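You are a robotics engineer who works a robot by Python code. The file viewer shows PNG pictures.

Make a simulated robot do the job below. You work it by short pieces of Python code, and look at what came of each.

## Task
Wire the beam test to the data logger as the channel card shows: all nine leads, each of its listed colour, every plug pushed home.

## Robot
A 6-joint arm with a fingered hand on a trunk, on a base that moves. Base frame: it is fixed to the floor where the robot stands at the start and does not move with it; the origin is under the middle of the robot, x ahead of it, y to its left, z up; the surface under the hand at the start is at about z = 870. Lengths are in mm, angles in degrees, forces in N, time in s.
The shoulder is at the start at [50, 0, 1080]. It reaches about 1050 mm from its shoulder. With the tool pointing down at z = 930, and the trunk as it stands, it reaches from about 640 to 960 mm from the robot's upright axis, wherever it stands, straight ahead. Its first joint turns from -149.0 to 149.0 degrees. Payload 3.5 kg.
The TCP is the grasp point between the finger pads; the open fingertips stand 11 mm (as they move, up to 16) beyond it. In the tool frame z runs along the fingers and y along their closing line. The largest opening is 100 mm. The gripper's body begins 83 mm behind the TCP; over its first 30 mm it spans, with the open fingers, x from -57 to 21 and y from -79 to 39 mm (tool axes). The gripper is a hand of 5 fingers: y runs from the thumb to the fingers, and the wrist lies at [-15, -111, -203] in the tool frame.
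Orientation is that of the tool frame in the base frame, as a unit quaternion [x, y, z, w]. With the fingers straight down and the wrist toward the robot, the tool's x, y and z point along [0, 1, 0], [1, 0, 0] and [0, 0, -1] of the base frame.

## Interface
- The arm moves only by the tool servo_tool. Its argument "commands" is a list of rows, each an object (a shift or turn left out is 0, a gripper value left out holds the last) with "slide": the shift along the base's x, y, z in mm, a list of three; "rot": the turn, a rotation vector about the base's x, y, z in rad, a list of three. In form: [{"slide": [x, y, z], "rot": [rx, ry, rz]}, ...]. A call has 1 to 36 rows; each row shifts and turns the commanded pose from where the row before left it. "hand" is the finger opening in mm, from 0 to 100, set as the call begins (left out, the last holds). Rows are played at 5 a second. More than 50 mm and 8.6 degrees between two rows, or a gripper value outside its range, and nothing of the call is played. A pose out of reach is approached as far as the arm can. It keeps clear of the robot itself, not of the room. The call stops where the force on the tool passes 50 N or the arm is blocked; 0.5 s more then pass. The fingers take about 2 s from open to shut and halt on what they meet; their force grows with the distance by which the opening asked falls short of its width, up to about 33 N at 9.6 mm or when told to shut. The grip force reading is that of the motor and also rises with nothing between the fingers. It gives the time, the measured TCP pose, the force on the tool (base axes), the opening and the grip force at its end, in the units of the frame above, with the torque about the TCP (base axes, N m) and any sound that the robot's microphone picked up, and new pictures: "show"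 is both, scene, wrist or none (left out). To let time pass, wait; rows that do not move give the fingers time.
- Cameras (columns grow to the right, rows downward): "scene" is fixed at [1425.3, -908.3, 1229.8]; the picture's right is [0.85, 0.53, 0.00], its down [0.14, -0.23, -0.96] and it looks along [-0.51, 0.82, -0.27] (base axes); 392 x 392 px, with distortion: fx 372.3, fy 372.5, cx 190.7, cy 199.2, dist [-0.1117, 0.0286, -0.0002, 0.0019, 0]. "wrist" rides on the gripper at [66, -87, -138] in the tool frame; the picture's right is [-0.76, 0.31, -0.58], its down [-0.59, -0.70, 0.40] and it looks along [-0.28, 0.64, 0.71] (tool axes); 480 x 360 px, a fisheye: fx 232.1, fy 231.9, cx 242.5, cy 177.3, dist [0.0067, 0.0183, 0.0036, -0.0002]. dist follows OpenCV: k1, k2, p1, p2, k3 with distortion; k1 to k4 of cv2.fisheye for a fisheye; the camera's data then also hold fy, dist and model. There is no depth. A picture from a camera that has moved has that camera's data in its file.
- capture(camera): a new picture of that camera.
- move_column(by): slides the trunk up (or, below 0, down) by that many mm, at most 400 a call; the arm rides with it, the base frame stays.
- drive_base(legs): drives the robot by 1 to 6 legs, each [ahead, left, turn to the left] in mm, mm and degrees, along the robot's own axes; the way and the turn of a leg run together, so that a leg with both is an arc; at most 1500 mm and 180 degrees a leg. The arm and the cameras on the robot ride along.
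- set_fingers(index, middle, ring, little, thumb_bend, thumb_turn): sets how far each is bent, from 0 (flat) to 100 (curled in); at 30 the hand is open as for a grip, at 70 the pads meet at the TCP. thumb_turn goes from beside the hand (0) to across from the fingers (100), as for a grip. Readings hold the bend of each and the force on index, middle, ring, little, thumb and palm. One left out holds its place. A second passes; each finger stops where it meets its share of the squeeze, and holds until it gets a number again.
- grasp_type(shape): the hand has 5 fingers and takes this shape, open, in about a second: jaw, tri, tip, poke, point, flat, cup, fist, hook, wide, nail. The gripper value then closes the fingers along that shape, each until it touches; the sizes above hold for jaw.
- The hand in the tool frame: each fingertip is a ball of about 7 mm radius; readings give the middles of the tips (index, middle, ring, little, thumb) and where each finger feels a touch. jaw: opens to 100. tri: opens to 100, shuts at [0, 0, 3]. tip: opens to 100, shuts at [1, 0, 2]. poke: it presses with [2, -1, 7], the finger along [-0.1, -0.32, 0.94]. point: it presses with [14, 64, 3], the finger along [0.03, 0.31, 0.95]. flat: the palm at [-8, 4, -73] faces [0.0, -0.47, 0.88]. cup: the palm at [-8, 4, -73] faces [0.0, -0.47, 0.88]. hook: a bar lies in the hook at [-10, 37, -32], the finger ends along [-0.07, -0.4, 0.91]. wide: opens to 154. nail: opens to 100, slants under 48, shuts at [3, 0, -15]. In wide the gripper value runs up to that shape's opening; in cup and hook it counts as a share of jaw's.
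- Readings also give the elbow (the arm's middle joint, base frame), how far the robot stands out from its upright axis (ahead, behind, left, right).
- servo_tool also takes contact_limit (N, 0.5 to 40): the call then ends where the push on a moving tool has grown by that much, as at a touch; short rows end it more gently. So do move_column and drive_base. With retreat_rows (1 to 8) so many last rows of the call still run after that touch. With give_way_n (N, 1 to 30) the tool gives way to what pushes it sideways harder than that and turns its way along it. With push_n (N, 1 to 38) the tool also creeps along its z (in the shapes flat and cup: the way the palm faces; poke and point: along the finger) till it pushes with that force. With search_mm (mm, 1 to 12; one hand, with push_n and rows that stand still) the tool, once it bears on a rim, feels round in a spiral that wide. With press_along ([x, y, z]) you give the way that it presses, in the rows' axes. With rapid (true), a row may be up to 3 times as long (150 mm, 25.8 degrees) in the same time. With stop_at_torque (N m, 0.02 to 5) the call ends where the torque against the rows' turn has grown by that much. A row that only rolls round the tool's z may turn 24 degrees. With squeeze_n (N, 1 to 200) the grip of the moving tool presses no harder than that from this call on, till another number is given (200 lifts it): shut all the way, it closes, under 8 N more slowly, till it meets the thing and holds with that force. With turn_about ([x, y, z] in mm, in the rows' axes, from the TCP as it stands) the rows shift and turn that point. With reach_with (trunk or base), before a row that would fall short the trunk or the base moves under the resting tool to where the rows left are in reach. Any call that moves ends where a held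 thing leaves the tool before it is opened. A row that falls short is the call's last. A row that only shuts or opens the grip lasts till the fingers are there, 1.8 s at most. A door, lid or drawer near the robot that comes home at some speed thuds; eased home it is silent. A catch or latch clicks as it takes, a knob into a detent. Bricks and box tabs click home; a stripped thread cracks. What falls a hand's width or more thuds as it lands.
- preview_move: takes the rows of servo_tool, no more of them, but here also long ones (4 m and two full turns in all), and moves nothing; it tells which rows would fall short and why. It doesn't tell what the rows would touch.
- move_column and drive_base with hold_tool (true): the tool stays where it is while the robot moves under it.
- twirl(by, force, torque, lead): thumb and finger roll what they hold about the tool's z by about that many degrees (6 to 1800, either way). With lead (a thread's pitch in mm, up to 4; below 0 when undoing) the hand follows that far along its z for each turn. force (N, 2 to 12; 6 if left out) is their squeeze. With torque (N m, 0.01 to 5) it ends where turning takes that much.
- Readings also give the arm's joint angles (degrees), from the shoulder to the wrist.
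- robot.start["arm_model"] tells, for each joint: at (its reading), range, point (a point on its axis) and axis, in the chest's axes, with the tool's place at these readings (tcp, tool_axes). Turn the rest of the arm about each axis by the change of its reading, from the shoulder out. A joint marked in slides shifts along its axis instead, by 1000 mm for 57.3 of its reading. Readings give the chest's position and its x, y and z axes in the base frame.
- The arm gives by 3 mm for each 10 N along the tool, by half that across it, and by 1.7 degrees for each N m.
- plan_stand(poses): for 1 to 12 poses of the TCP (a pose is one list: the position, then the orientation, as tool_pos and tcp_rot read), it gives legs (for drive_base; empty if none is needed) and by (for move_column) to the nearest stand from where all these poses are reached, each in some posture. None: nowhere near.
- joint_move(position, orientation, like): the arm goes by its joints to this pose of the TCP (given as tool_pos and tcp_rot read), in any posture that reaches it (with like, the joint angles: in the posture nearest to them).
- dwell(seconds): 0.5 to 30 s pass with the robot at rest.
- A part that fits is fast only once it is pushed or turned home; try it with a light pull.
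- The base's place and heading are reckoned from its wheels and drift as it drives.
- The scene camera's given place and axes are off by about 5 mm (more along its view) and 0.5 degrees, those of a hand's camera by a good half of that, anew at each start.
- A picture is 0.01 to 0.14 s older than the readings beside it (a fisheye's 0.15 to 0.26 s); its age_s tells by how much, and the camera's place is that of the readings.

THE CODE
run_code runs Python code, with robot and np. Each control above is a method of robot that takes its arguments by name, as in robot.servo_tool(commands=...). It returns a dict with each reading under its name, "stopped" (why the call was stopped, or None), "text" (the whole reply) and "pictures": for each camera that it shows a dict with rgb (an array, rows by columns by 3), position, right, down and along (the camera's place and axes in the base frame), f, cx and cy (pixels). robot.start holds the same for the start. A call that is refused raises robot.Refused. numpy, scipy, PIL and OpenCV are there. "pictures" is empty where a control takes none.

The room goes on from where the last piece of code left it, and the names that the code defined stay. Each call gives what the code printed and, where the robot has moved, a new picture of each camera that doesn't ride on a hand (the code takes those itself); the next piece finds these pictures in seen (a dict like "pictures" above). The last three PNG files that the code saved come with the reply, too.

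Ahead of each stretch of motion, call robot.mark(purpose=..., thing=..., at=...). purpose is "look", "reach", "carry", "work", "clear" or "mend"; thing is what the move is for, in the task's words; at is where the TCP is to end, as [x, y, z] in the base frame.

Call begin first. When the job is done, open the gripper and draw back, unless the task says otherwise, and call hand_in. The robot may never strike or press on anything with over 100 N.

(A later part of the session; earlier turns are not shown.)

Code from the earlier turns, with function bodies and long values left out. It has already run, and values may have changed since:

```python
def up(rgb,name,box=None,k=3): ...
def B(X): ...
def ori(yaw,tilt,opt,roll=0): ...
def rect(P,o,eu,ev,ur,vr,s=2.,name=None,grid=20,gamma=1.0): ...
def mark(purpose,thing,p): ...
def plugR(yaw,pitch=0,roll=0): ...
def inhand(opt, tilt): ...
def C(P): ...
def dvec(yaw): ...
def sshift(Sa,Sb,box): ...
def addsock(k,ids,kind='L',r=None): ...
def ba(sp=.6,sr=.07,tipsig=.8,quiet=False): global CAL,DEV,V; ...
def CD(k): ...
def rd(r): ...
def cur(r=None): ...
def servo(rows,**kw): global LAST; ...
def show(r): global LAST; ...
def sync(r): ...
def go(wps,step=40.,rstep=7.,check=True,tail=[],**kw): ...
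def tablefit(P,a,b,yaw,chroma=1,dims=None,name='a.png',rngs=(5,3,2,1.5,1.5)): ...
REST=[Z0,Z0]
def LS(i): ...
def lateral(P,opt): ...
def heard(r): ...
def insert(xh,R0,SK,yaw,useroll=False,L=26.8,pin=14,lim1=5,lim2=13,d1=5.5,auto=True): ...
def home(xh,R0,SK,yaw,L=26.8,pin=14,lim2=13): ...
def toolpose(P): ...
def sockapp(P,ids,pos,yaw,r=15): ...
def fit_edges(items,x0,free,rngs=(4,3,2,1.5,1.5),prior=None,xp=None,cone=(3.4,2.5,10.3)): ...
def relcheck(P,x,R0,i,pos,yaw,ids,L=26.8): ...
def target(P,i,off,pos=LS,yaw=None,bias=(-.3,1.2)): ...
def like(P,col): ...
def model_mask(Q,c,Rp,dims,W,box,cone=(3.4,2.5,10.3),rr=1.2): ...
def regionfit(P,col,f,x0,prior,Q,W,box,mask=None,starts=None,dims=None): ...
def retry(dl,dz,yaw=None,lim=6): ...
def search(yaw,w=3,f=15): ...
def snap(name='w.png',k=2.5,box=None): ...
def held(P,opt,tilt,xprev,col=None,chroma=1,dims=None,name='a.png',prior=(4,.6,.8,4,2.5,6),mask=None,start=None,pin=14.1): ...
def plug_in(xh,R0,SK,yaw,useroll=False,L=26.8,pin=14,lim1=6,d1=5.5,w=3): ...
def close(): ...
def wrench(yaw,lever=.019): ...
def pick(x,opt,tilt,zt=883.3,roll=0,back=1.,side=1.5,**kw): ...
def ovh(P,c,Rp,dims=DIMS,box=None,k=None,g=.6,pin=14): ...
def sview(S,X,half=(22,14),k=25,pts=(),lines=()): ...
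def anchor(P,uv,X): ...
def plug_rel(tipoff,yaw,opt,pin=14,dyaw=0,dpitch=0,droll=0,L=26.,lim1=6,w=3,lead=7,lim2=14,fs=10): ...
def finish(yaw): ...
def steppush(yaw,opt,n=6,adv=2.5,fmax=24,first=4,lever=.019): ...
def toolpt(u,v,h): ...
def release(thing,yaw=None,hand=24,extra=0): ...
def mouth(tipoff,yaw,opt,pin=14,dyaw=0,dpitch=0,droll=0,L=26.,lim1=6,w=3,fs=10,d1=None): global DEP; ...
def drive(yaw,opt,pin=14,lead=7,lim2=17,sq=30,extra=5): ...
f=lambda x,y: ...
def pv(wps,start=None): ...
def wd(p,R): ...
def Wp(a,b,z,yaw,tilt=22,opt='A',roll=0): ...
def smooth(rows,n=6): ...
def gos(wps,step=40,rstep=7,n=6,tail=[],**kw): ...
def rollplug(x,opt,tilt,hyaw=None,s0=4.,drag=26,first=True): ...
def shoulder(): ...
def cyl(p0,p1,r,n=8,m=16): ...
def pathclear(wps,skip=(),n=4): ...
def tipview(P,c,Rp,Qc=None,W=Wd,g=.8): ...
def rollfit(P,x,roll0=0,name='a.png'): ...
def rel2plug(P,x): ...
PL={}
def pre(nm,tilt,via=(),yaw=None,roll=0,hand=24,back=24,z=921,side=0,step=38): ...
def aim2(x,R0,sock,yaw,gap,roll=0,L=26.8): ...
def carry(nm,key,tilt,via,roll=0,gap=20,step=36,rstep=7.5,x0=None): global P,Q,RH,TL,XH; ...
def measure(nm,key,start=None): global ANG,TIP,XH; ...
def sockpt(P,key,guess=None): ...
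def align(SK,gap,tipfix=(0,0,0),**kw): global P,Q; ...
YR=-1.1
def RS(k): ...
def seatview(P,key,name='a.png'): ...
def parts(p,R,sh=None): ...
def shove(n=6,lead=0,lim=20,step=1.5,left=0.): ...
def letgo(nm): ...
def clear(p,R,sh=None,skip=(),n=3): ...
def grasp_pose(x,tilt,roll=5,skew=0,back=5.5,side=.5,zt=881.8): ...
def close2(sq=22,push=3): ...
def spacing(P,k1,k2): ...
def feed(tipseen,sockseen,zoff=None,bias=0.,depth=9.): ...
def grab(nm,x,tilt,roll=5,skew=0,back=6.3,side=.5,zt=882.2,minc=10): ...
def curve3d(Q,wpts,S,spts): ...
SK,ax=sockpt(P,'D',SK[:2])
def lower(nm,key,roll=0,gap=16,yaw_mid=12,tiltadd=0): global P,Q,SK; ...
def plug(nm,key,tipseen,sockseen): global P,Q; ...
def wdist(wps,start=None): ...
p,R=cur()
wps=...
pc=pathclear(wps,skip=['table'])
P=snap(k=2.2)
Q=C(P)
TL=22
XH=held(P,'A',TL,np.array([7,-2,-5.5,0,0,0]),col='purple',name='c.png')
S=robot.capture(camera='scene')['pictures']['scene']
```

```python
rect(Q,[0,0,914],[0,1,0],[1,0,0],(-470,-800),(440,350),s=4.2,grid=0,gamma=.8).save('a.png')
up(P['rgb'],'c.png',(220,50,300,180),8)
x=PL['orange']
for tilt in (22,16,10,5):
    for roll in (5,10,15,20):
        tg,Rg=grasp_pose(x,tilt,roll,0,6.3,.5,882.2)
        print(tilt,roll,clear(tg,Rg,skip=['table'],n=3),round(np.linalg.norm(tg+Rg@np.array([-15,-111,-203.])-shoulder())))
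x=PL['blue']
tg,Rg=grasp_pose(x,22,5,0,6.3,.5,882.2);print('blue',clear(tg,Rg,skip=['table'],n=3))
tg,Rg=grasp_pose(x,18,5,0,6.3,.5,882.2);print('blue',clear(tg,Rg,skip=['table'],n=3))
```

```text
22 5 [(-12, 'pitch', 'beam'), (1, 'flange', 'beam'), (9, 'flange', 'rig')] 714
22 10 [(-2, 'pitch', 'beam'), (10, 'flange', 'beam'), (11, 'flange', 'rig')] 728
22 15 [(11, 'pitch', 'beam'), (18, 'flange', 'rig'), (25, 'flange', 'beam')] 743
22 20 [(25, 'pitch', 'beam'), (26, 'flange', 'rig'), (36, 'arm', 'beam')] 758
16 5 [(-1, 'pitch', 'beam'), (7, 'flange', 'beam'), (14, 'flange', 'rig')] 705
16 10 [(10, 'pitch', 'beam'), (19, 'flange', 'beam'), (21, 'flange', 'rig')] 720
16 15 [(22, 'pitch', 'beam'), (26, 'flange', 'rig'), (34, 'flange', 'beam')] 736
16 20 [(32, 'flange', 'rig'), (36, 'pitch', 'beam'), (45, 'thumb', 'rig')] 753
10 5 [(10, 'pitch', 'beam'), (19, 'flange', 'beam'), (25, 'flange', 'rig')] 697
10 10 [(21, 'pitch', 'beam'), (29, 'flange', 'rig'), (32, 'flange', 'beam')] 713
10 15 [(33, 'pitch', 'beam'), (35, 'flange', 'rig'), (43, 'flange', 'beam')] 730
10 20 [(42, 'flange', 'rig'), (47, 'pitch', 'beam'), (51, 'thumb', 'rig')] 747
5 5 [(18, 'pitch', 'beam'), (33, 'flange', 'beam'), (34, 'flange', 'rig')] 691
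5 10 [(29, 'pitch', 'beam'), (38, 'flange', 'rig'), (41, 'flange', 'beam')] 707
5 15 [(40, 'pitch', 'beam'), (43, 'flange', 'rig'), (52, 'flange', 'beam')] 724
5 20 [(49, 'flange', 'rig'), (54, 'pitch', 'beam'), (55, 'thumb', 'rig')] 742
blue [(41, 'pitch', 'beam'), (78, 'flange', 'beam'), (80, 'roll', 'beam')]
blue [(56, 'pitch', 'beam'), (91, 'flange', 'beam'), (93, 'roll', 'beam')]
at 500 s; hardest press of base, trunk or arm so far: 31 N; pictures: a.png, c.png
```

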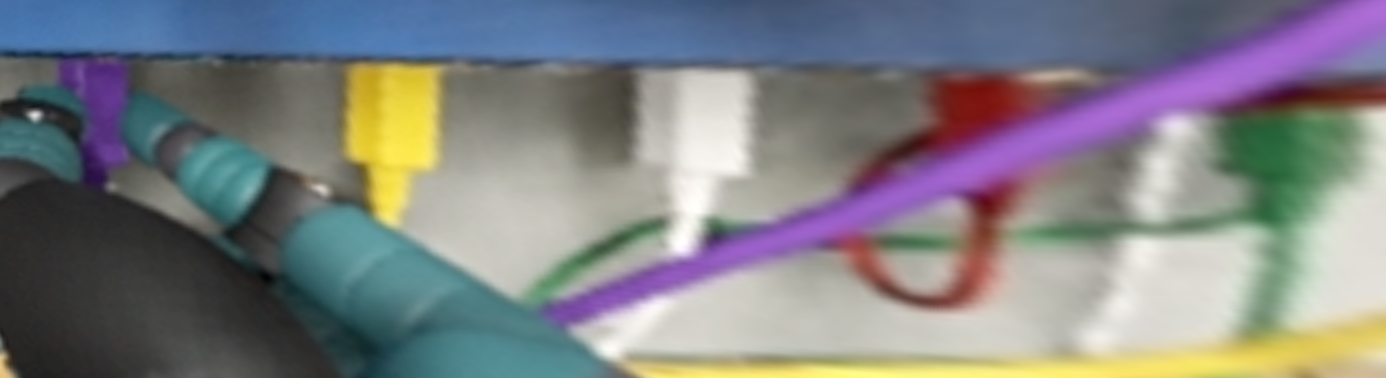

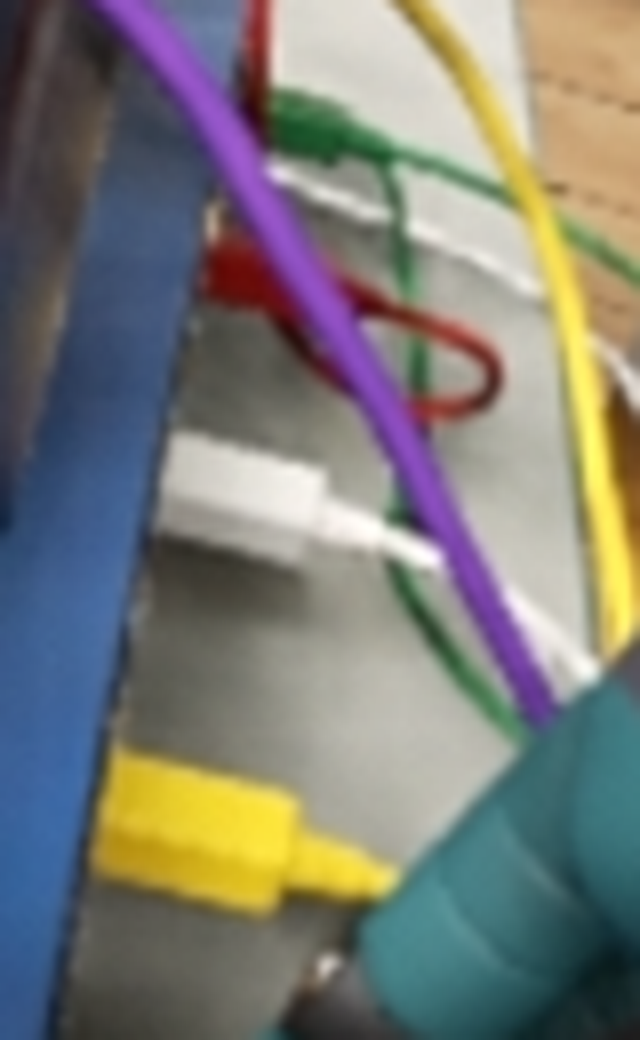

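```python
x=PL['orange']
for tilt in (16,14,12):
    for roll in (5,7):
        for skew in (0,-4,-8):
            tg,Rg=grasp_pose(x,tilt,roll,skew,6.3,.5,882.2)
            tp=np.r_[x[:2],921]-dvec(x[2])*24
            print(tilt,roll,skew,clear(tg,Rg,skip=['table'],n=2),clear(tp,Rg,skip=['table'],n=1),clear(tg+[0,0,14]-dvec(x[2])*4,Rg,skip=['table'],n=1))
for tilt in (22,18,14,12):
    for key in 'BA':
        tp,tR=aim2(XH,inhand('A',tilt),RS(key),YR,16,roll=0)
        print(tilt,key,round(np.linalg.norm(tp+tR@np.array([-15,-111,-203.])-shoulder())),clear(tp+[34,0,0],plugR(-11)@tR,skip=['table'],n=3))
```

```text
16 5 0 [(-1, 'pitch', 'beam'), (7, 'flange', 'beam')] [(23, 'flange', 'beam')] [(13, 'flange', 'beam')]
16 5 -4 [(1, 'pitch', 'beam'), (8, 'flange', 'beam')] [(21, 'flange', 'beam')] [(13, 'flange', 'beam')]
16 5 -8 [(2, 'pitch', 'beam'), (9, 'flange', 'beam')] [(19, 'flange', 'beam')] [(12, 'flange', 'beam')]
16 7 0 [(4, 'pitch', 'beam'), (11, 'flange', 'beam')] [(27, 'flange', 'beam')] [(17, 'flange', 'beam')]
16 7 -4 [(5, 'pitch', 'beam'), (13, 'flange', 'beam')] [(26, 'flange', 'beam')] [(16, 'flange', 'beam')]
16 7 -8 [(6, 'pitch', 'beam'), (12, 'flange', 'beam')] [(23, 'flange', 'beam')] [(17, 'flange', 'beam')]
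14 5 0 [(3, 'pitch', 'beam'), (12, 'flange', 'beam')] [(25, 'flange', 'beam')] [(16, 'flange', 'beam')]
14 5 -4 [(5, 'pitch', 'beam'), (11, 'flange', 'beam')] [(23, 'flange', 'beam')] [(16, 'flange', 'beam')]
14 5 -8 [(6, 'pitch', 'beam'), (15, 'flange', 'beam')] [(22, 'flange', 'beam')] [(16, 'flange', 'beam')]
14 7 0 [(7, 'pitch', 'beam'), (16, 'flange', 'beam')] [(30, 'flange', 'beam')] [(20, 'flange', 'beam')]
14 7 -4 [(9, 'pitch', 'beam'), (16, 'flange', 'beam')] [(27, 'flange', 'beam')] [(21, 'flange', 'beam')]
14 7 -8 [(10, 'pitch', 'beam'), (17, 'flange', 'beam')] [(26, 'flange', 'beam')] [(20, 'flange', 'beam')]
12 5 0 [(7, 'pitch', 'beam'), (15, 'flange', 'beam')] [(26, 'flange', 'beam')] [(20, 'flange', 'beam')]
12 5 -4 [(8, 'pitch', 'beam'), (17, 'flange', 'beam')] [(25, 'flange', 'beam')] [(19, 'flange', 'beam')]
12 5 -8 [(10, 'pitch', 'beam'), (21, 'flange', 'beam')] [(26, 'flange', 'beam')] [(20, 'flange', 'beam')]
12 7 0 [(11, 'pitch', 'beam'), (20, 'flange', 'beam')] [(31, 'flange', 'beam')] [(24, 'flange', 'beam')]
12 7 -4 [(13, 'pitch', 'beam'), (20, 'flange', 'beam')] [(30, 'flange', 'beam')] [(24, 'flange', 'beam')]
12 7 -8 [(14, 'pitch', 'beam'), (23, 'flange', 'beam')] [(29, 'flange', 'beam')] [(24, 'flange', 'beam')]
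22 B 516 [(3, 'thumb', 'rig'), (31, 'palm', 'rig'), (40, 'cam', 'beam')]
22 A 480 [(3, 'thumb', 'rig'), (31, 'palm', 'rig'), (45, 'thumb', 'beam')]
18 B 526 [(1, 'thumb', 'rig'), (29, 'palm', 'rig'), (36, 'cam', 'beam')]
18 A 490 [(1, 'thumb', 'rig'), (29, 'palm', 'rig'), (42, 'thumb', 'beam')]
14 B 536 [(-1, 'thumb', 'rig'), (27, 'palm', 'rig'), (32, 'cam', 'beam')]
14 A 501 [(-1, 'thumb', 'rig'), (27, 'palm', 'rig'), (40, 'thumb', 'beam')]
12 B 541 [(-1, 'thumb', 'rig'), (25, 'palm', 'rig'), (31, 'cam', 'beam')]
12 A 507 [(-1, 'thumb', 'rig'), (25, 'palm', 'rig'), (39, 'thumb', 'beam')]
at 500 s; hardest press of base, trunk or arm so far: 31 N; pictures: none, as the robot has not moved
```

```python
p,R=cur();x=PL['orange']
mid=[Wp(398,-455,1035,6,20),Wp(455,-375,1068,30,16,roll=2),Wp(555,-290,1055,62,12,roll=5),Wp(610,-240,975,85,10,roll=7)]
tp=np.r_[x[:2],921]-dvec(x[2])*24
wps=[(p+[-5,0,14],R),(p+[-24,4,55],R)]+mid+[(tp,ori(x[2],10,'A',7))]
pc=pathclear(wps,skip=['table']);print(pc);wd=wdist(wps);print(wd);t=pv(wps)[0];print(t[:40])
assert min(pc[0][3:])>20 and t.startswith('every')
via=letgo('purple');via[1]=(via[1][0]+[0,4,0],via[1][1])
P,x=pre('orange',10,via=via+mid,roll=7,hand=21,step=46,back=24)
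up(P['rgb'],'b.png',None,2.2)
```

```text
([7, 13, 24, 34, 45, 52, 59, 58, 57, 57, 60, 64, 69, 66, 64, 63, 61, 59, 59, 60, 57, 53, 48, 44, 41, 40, 39, 38, 38, 38, 41, 37, 34, 34, 36, 36, 39, 45, 48, 51, 50, 46, 42, 38, 33], (7, 'thumb', 'rig', 0))
[583, 573, 563, 558, 553, 549, 546, 544, 544, 545, 546, 549, 552, 556, 563, 570, 579, 588, 597, 607, 618, 629, 639, 648, 658, 668, 679, 690, 696, 700, 705]
every row is in reach
fingertips at the 
t 501.4 tcp [ 412.9 -485.7  920.7] F [-0.4 -0.4  0.5] open 23.7 ff [0.1, 0.0, 0.0, 0.0, 0.0, 0.1] [] 
clear (8, 'thumb', 'rig', 0)
t 505.3 tcp [ 615.6 -231.9  921.2] F [ 0.  -0.6  0.2] open 20.3 ff [0.1, 0.0, 0.0, 0.0, 0.0, 0.0] [] 
pic 122
plug on bench [ 615.4 -206.6   87.7] 0.31
at 505 s; hardest press of base, trunk or arm so far: 31 N; pictures: scene, w.png, a.png, b.png
```

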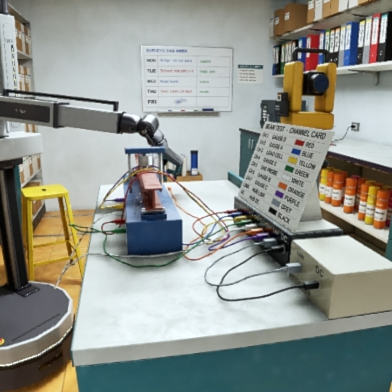

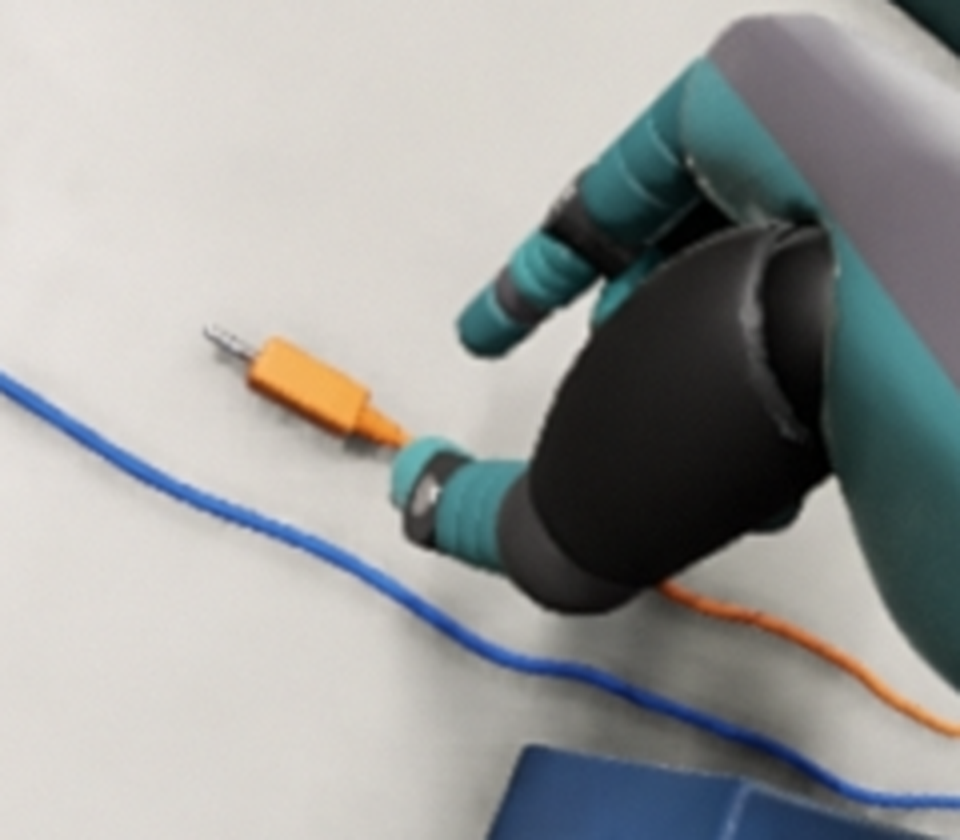

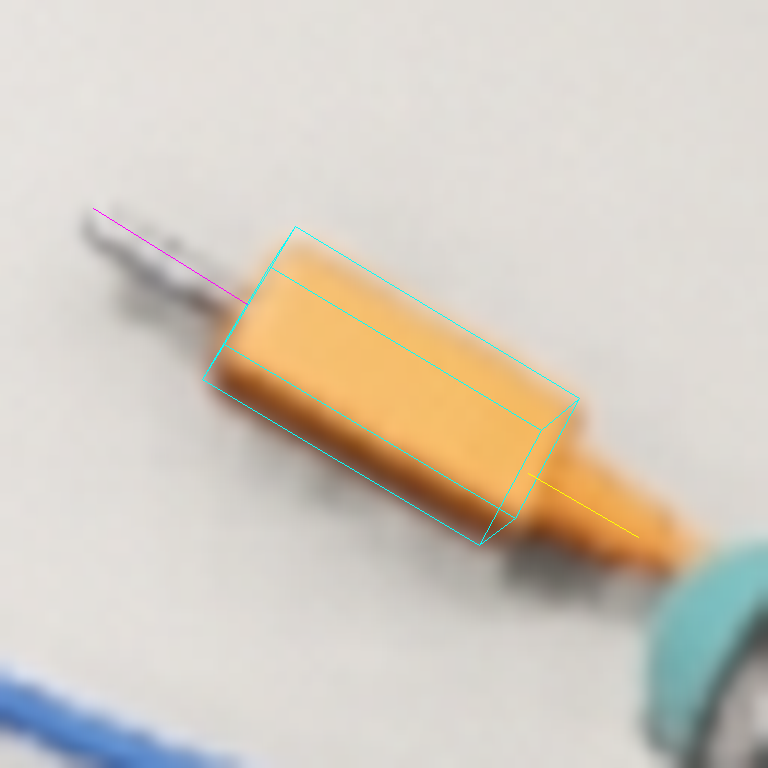

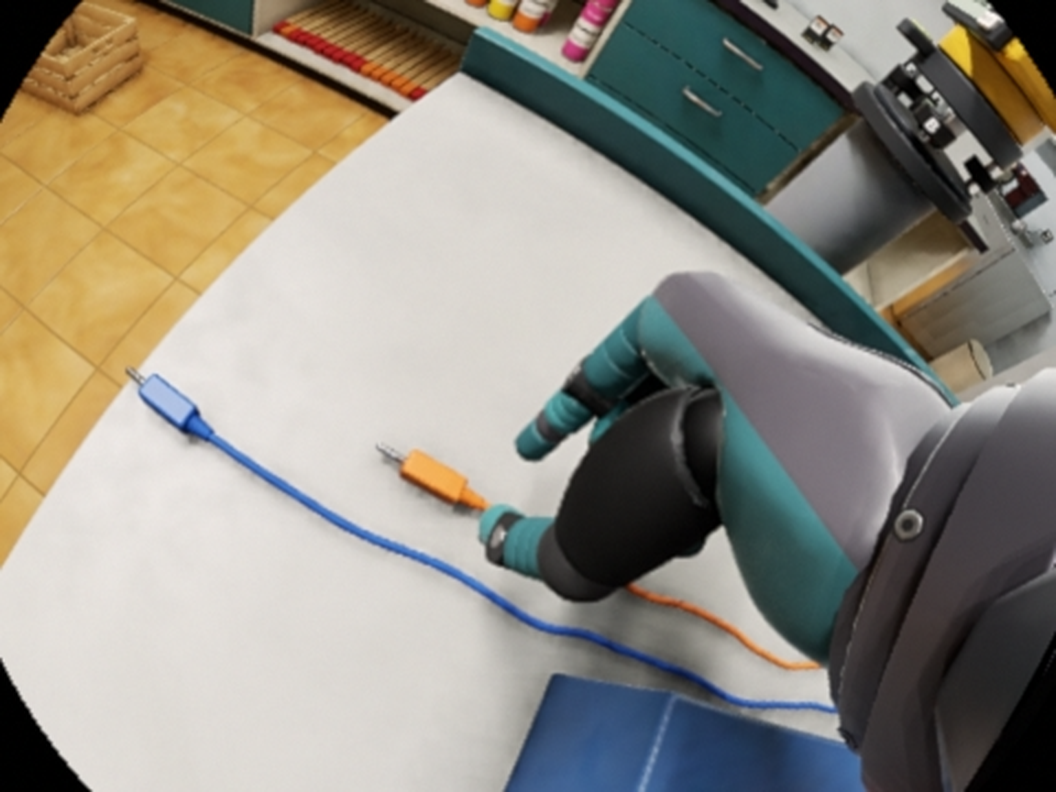

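```python
xb=tablefit(P,*PL['blue'],name='c.png');PL['blue']=xb
x=np.array([615.3,-206.6,88.4]);PL['orange']=x
tg,Rg=grasp_pose(x,10,7,0,6.0,.5,883.0);print(clear(tg,Rg,skip=['table'],n=2))
p,R=toolpose(P);pe,Re=cur();tg=tg+np.r_[(pe-p)[:2],0]*.6
mark('reach','orange lead plug',tg)
r=go([(tg+[0,0,14]-dvec(x[2])*3,Rg),(tg,Rg)],step=15,contact_limit=8)
assert not r['stopped'] and max(r['finger forces'])<5,r.get('touch')
r=close2()
P=snap(k=2.2)
```

```text
plug on bench [583.1 -94.5  86.2] 0.16
[(16, 'pitch', 'beam'), (24, 'flange', 'beam')]
t 507.4 tcp [ 614.6 -211.3  883.5] F [ 1.2 -1.8  3.4] open 19.8 ff [3.4, 0.0, 0.0, 0.1, 0.0, 0.1] [] 
t 509.5 tcp [ 615.4 -212.5  880.4] F [0.7 1.  3.5] open 3.7 ff [22.2, 0.1, 0.1, 0.0, 21.6, 0.1] [] 
[1.3, 10.9, 2.3] [0.3, -9.7, 3.4] [[1.2, 5.8, 2.5], None, None, None, [-0.6, -5.8, 2.3]]
pic 123
at 510 s; hardest press of base, trunk or arm so far: 31 N; pictures: scene, c.png, w.png
```

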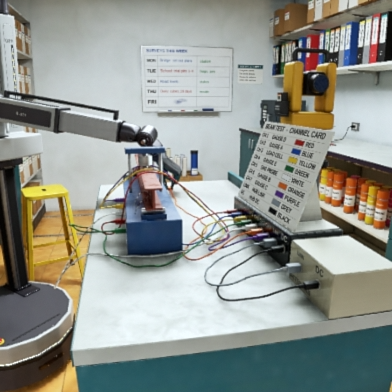

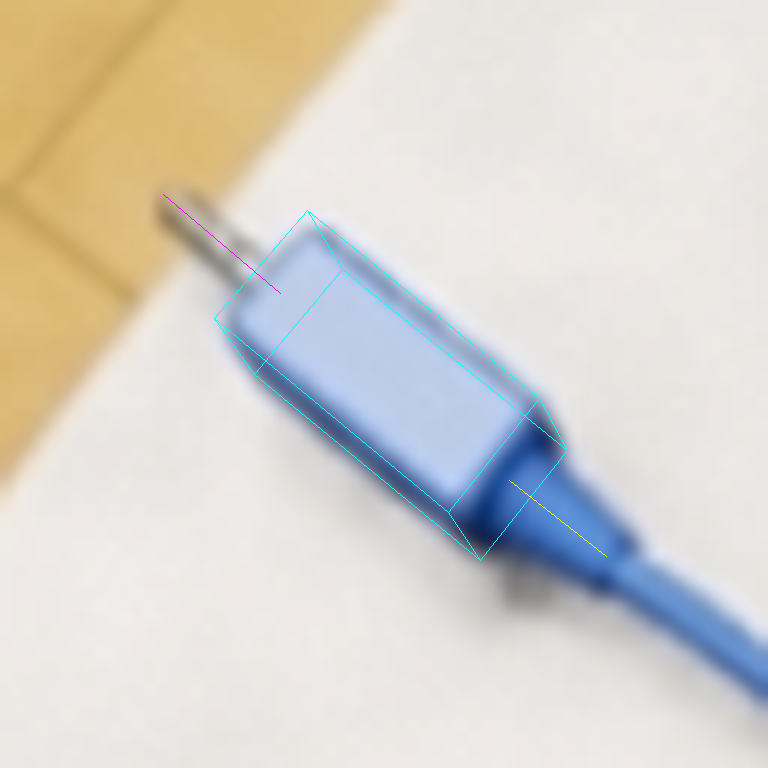

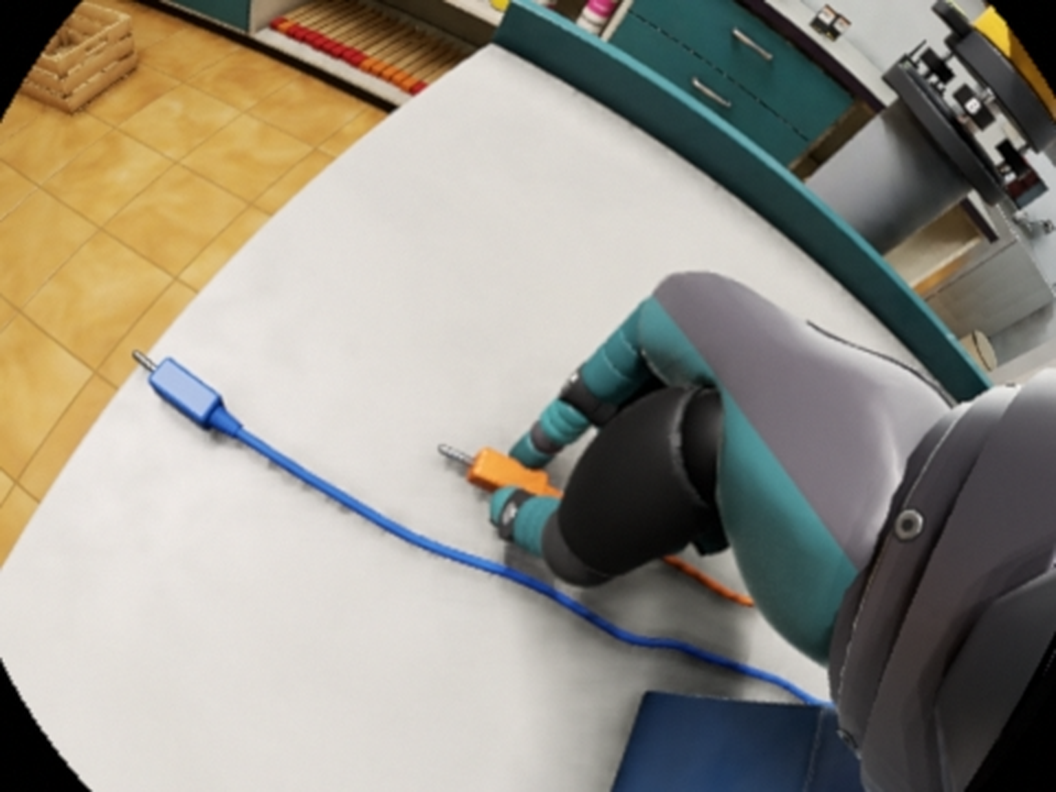

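```python
p,R=cur()
wps=[(p+[0,0,32],R),Wp(605,-235,990,80,10,roll=6),Wp(550,-295,1066,62,10,roll=3),Wp(460,-350,1076,45,10),Wp(385,-385,1056,30,10),Wp(362,-408,1000,18,10)]
pc=pathclear(wps,skip=['table']);print(pc);wd=wdist(wps);print(wd);t=pv(wps)[0];print(t[:40])
assert min(pc[0])>14 and t.startswith('every')
mark('carry','orange lead plug to GAUGE B',wps[-1][0])
r=go(wps,step=42,rstep=7,tail=REST)
P=snap(k=2.2);Q=C(P);TL=10;RH=inhand('A',TL);XH=held(P,'A',TL,np.array([7,-2,-5,0,0,0]),col='orange',name='c.png')
S=robot.capture(camera='scene')['pictures']['scene'];up(S['rgb'],'s.png',(60,110,300,300),4.5)
```

```text
([25, 34, 39, 41, 43, 46, 48, 51, 56, 58, 55, 49, 44, 43, 40, 38, 39, 43, 49, 51, 50, 52, 53, 54, 55, 58, 62, 66, 67, 67, 69, 72, 77, 83, 91, 94, 95, 95, 94, 94, 92], (25, 'pitch', 'beam', 0))
[696, 692, 687, 682, 677, 673, 662, 653, 644, 635, 627, 618, 604, 591, 578, 566, 554, 542, 531, 521, 511, 504, 502, 501, 501]
every row is in reach
fingertips at the 
t 512.9 tcp [ 361.1 -408.2 1000.2] F [0.3 0.3 0.6] open 3.7 ff [22.2, 0.0, 0.0, 0.0, 22.2, 0.0] [] 
pic 124
held [ 4.7 -0.6 -5.1  4.  -0.4 -1.8  0. ] tip [31.4  1.3 -5.3] 0.24
at 513 s; hardest press of base, trunk or arm so far: 31 N; pictures: scene, w.png, c.png, s.png
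```

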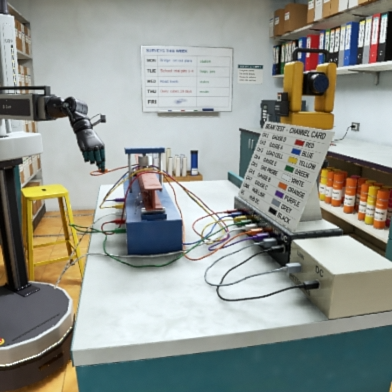

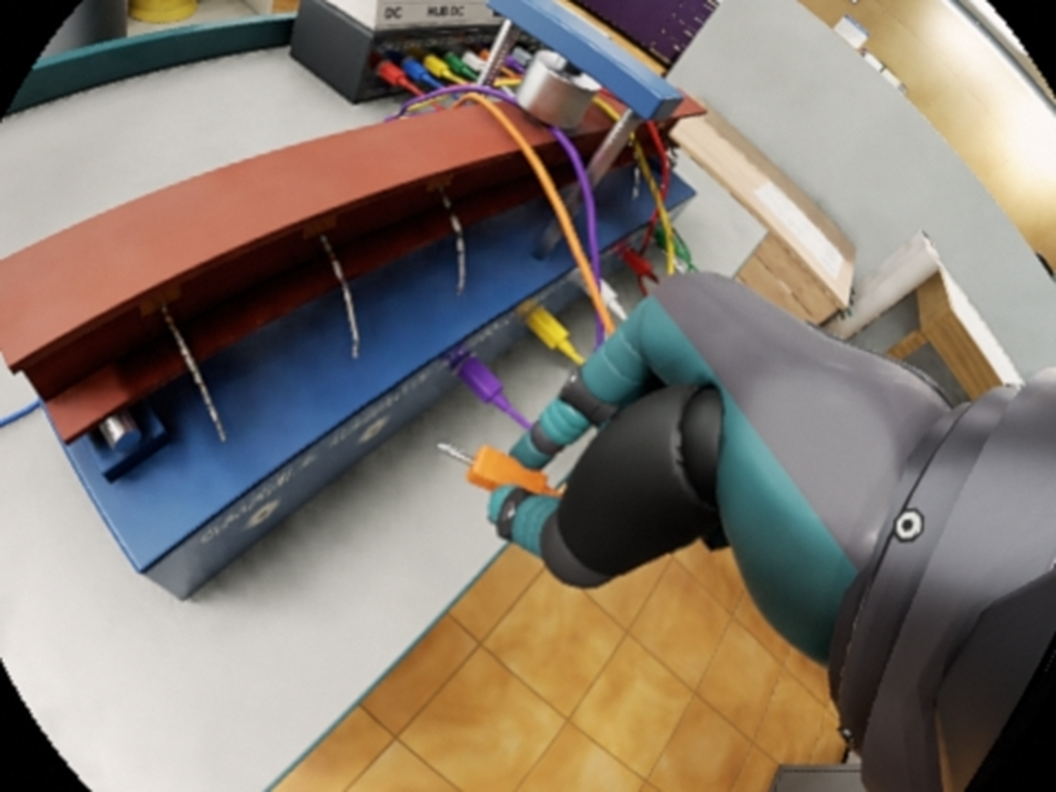

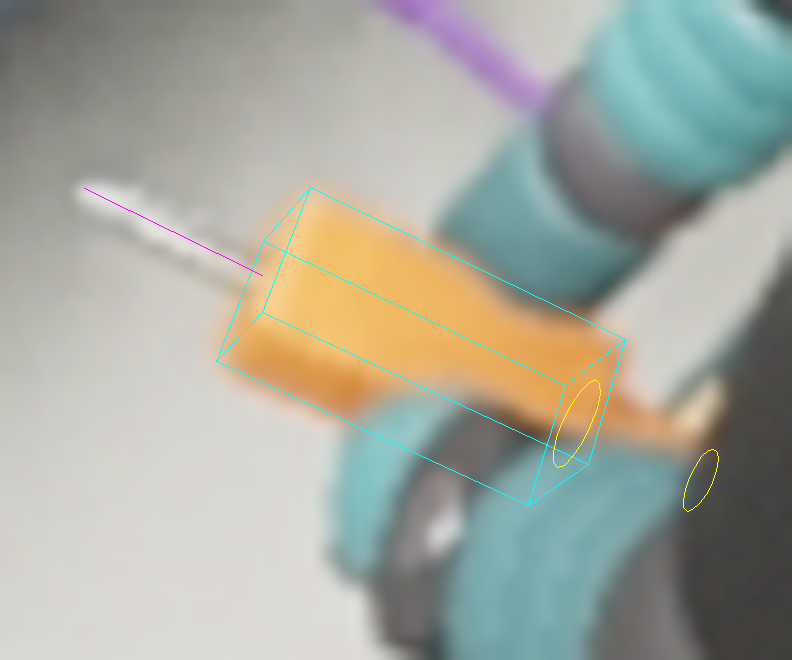

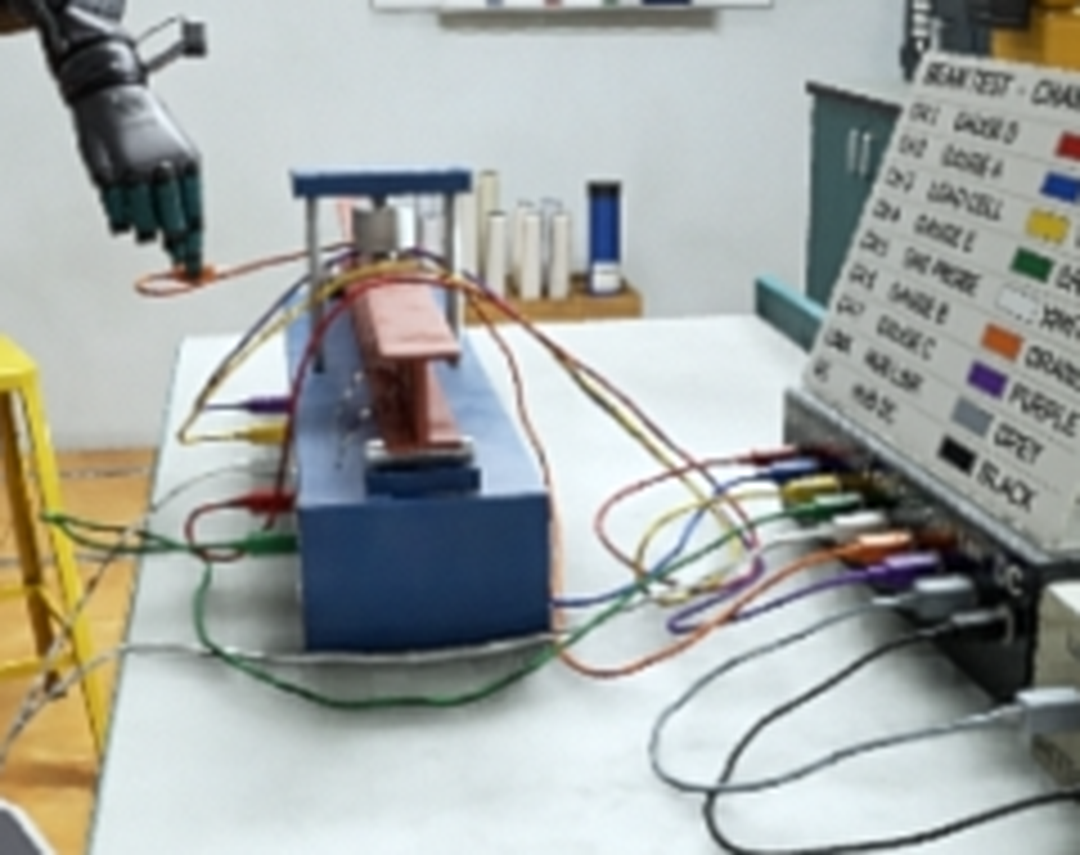

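```python
def lower2(nm,key,roll=4,gap=23,yaw_end=5,yaw_mid=14):
    global P,Q,SK
    SK=sockpt(P,key)[0];print('socket',SK)
    if np.linalg.norm(SK-RS(key))>6: SK=RS(key)
    SK=(SK+RS(key))/2
    tp,tR=aim2(XH,RH,SK-dvec(YR)*gap,YR+yaw_end,0,roll=roll);t2,R2=aim2(XH,RH,SK+[-4,5,28]-dvec(YR)*gap,YR+yaw_mid,0,roll=roll)
    wps=[(t2,R2),(tp,tR)];pc=pathclear(wps,skip=['table']);print(pc[1],min(wdist(wps)));assert pc[1][0]>15
    r=go(wps,step=22,rstep=6,tail=REST);assert not r['stopped']
    P=snap(k=2.2);Q=C(P);measure(nm,key,start=XH);print(sockpt(P,key,SK[:2]),B(Q['position']))
lower2('orange','B')
```

```text
socket [ 428.5 -420.6  914. ]
(45, 'thumb', 'rig', 7) 510
t 514.7 tcp [ 374.1 -420.7  918.6] F [ 0.4 -0.3  0.1] open 3.7 ff [22.2, 0.0, 0.0, 0.0, 22.1, 0.0] [] 
pic 125
held [ 4.5 -0.3 -5.4  1.5 -0.7 -1.   0.2] tip [31.3  0.4 -5.7] 0.26
tip [ 405.5 -420.1  913.6] seen on z914 [ 405.5 -419.9] ang [2.7 0.3 2.8] nominal socket [ 429.9 -419. ]
(array([ 431.2, -419.7,  914. ]), array([ 6.8, 48.2])) [ 413.2 -342.8 1076. ]
at 515 s; hardest press of base, trunk or arm so far: 31 N; pictures: scene, w.png, c.png, a.png
```

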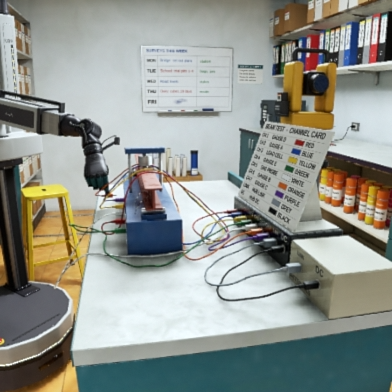

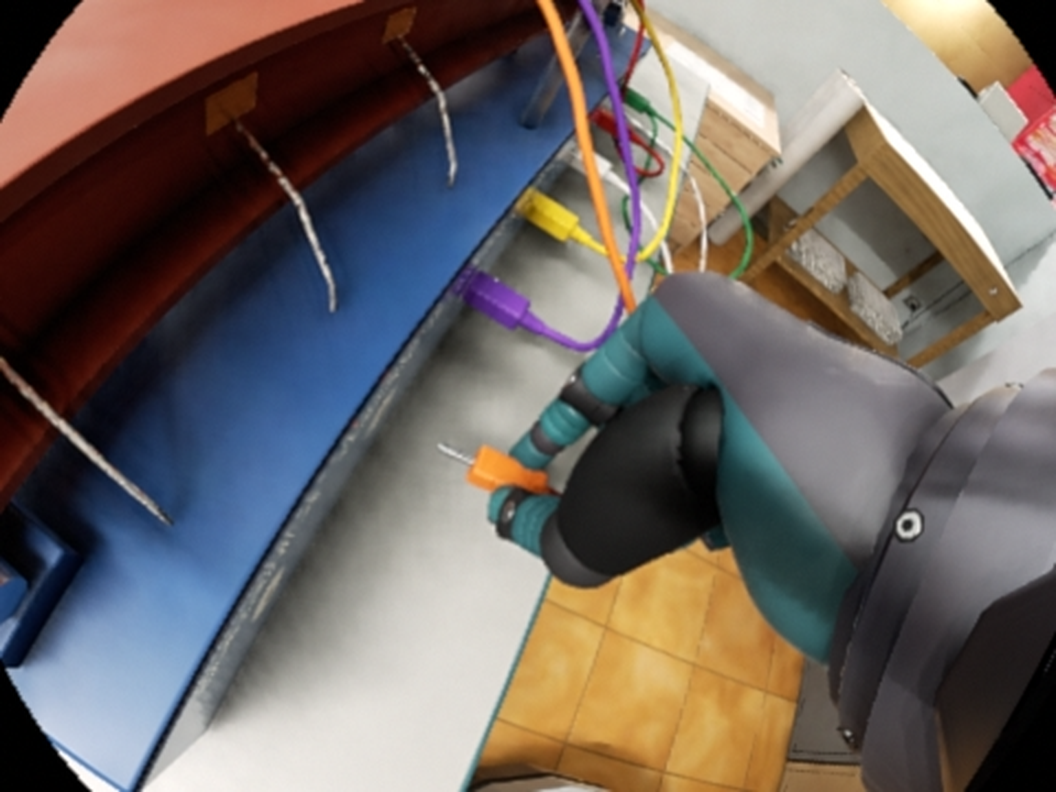

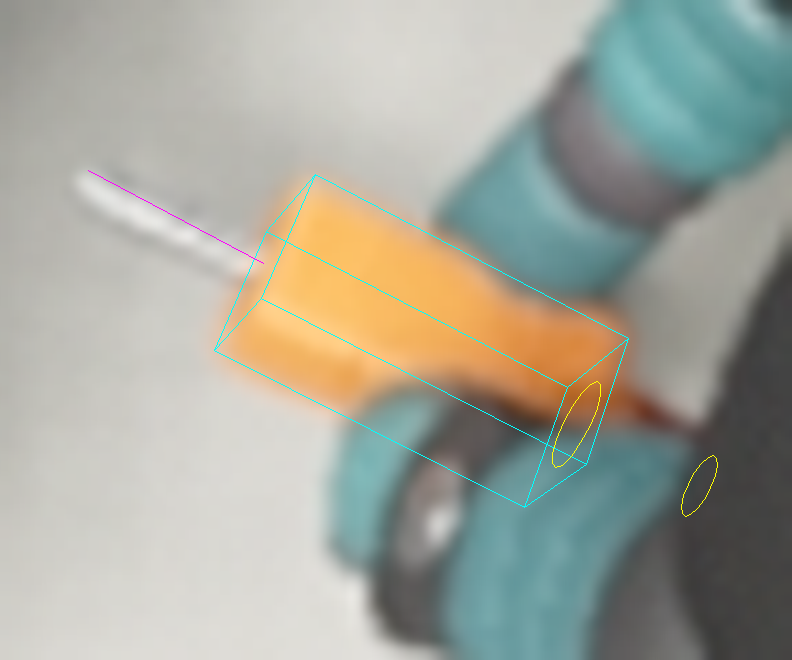

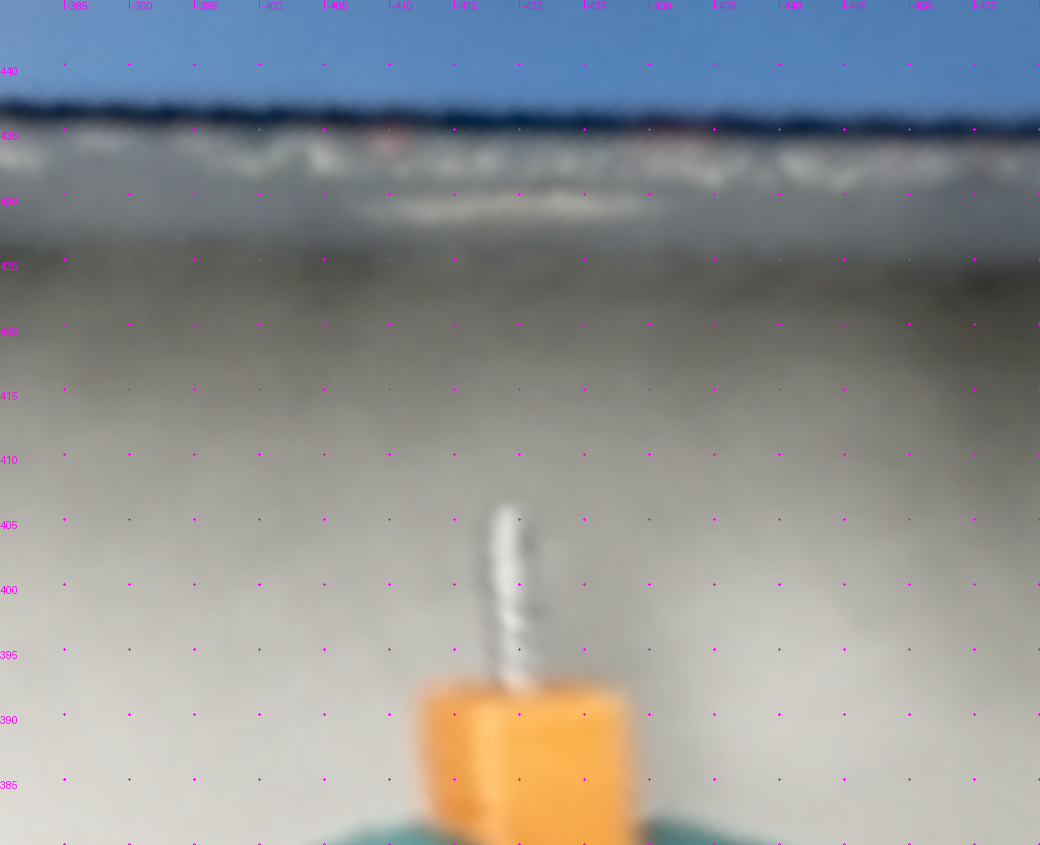

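```python
ANG[0]=4.0
plug('orange','B',(405.9,-419.2),(429.1,-419.9))
up(P['rgb'],'w.png',None,2.2)
```

```text
tip vs hole [-23.2  -0.   -0.6]
t 517.4 tcp [ 400.4 -418.3  919.4] F [-2.1 -0.1  0.7] open 3.6 ff [21.5, 0.0, 0.0, 0.0, 22.2, 0.0] [] 
depth 3.9
t 518.5 tcp [ 404.7 -418.5  920. ] F [-7.4  1.2  0.6] open 3.8 ff [21.4, 0.0, 0.0, 0.1, 22.0, 0.1] [] 
depth 7.0
[1.1, 5.7, 2.5] [0.0, -6.4, 1.4]
t 520.8 tcp [ 417.3 -417.9  919.9] F [-13.9   0.1   2.6] open 5.3 ff [19.2, 0.0, 0.0, 0.1, 19.8, 0.0] ['heard: snap'] 
[0.2, 7.2, 2.3] [-6.1, -4.1, 1.9] [[-13.94, -0.12, 2.6], [0.01, 0.04, -0.11], [0.01, 0.03, -0.11]]
pic 126
at 521 s; hardest press of base, trunk or arm so far: 31 N; pictures: scene, a.png, w.png
```

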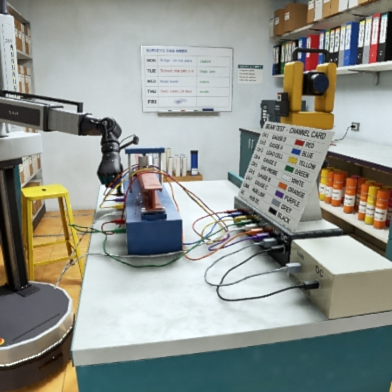

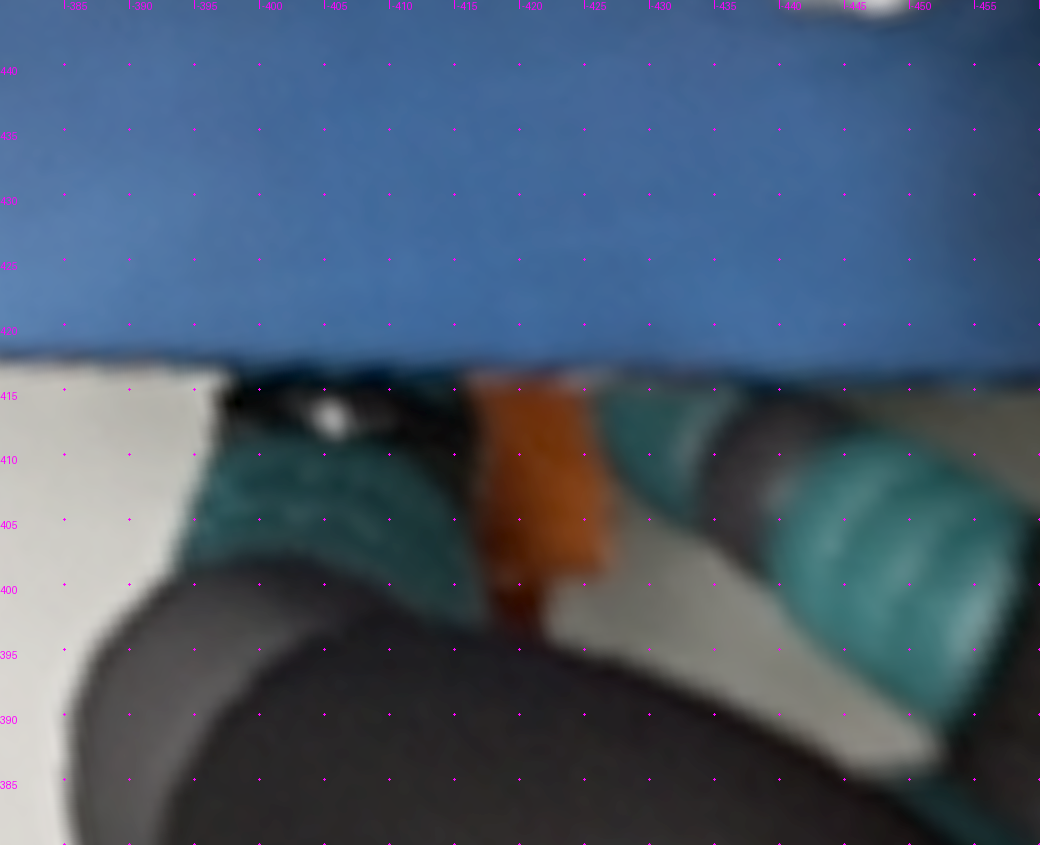

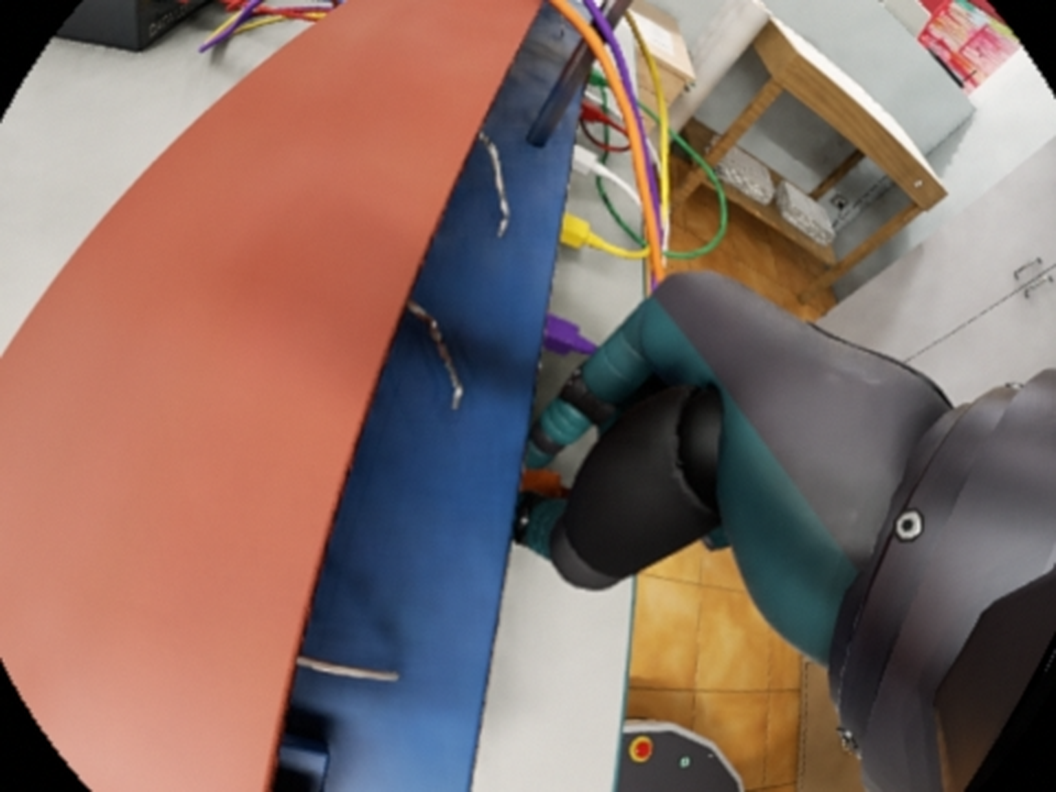

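```python
p,R=cur();x=PL['blue']
mid=[Wp(415,-385,1032,2,10),Wp(485,-290,1062,35,12,roll=3),Wp(560,-175,1005,74,16,roll=5)]
tp=np.r_[x[:2],921]-dvec(x[2])*26
wps=[(p+[-5,0,14],R),(p+[-24,4,55],R)]+mid+[(tp,ori(x[2],16,'A',5))]
pc=pathclear(wps,skip=['table']);print(pc);wd=wdist(wps);print(wd);t=pv(wps)[0];print(t[:40])
assert min(pc[0][3:])>20 and t.startswith('every') and min(wd)>484
via=letgo('orange');via[1]=(via[1][0]+[0,4,0],via[1][1])
P,x=pre('blue',16,via=via+mid,roll=5,hand=21,step=46,back=26)
up(P['rgb'],'b.png',None,2.2)
```

```text
([1, 7, 18, 29, 41, 48, 55, 55, 53, 52, 53, 50, 47, 46, 44, 44, 43, 43, 44, 45, 46, 47, 41, 35, 29, 25, 20, 18, 15, 21, 31, 42, 52, 58, 62, 65, 68, 72, 73, 75, 80, 82, 77, 73], (1, 'thumb', 'rig', 0))
[587, 578, 568, 562, 556, 551, 547, 544, 542, 541, 541, 541, 542, 544, 546, 549, 551, 554, 558, 562, 567, 573, 580, 587, 595, 602, 606, 611, 616, 622, 629]
every row is in reach
fingertips at the 
Traceback (most recent call last):
  File "code197", line 6, in <module>
    assert min(pc[0][3:])>20 and t.startswith('every') and min(wd)>484
           ^^^^^^^^^^^^^^^^^^^^^^^^^^^^^^^^^^^^^^^^^^^^^^^^^^^^^^^^^^^
AssertionError
at 521 s; hardest press of base, trunk or arm so far: 31 N; pictures: scene
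```

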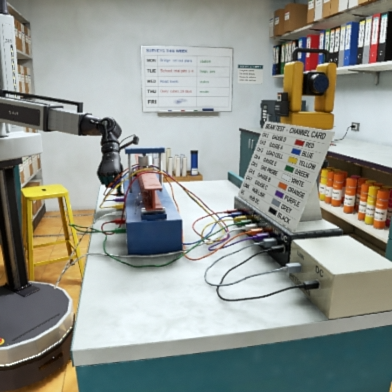

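```python
mid=[Wp(405,-370,1030,2,10),Wp(450,-255,1055,30,12,roll=3),Wp(550,-155,1005,72,16,roll=5)]
wps=[(p+[-5,0,14],R),(p+[-24,4,55],R)]+mid+[(tp,ori(x[2],16,'A',5))]
pc=pathclear(wps,skip=['table']);print(pc);wd=wdist(wps);print(wd);t=pv(wps)[0];print(t[:40])
assert min(pc[0][3:])>20 and t.startswith('every') and min(wd)>484
via=letgo('orange');via[1]=(via[1][0]+[0,4,0],via[1][1])
P,x=pre('blue',16,via=via+mid,roll=5,hand=21,step=46,back=26)
up(P['rgb'],'b.png',None,2.2)
```

```text
([1, 7, 18, 29, 41, 48, 56, 59, 60, 60, 62, 60, 59, 58, 57, 56, 57, 54, 52, 51, 50, 49, 44, 38, 32, 26, 26, 28, 33, 38, 43, 47, 54, 63, 71, 75, 76, 79, 81, 82, 84, 86, 79, 73], (1, 'thumb', 'rig', 0))
[587, 577, 568, 558, 549, 540, 531, 525, 519, 514, 510, 507, 505, 503, 505, 509, 515, 521, 527, 535, 543, 551, 561, 571, 581, 590, 598, 608, 618, 629]
every row is in reach
fingertips at the 
t 521.9 tcp [ 416.7 -416.6  918.6] F [-0.2  0.4  0. ] open 22.0 ff [0.0, 0.0, 0.0, 0.0, 0.0, 0.0] [] 
clear (2, 'thumb', 'rig', 0)
t 525.7 tcp [ 581.5 -120.6  922. ] F [-0.1 -0.3  0.1] open 20.4 ff [0.0, 0.1, 0.0, 0.1, 0.1, 0.0] [] 
pic 127
plug on bench [583.9 -95.6  85.5] 0.33
at 526 s; hardest press of base, trunk or arm so far: 31 N; pictures: scene, w.png, a.png, b.png
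```

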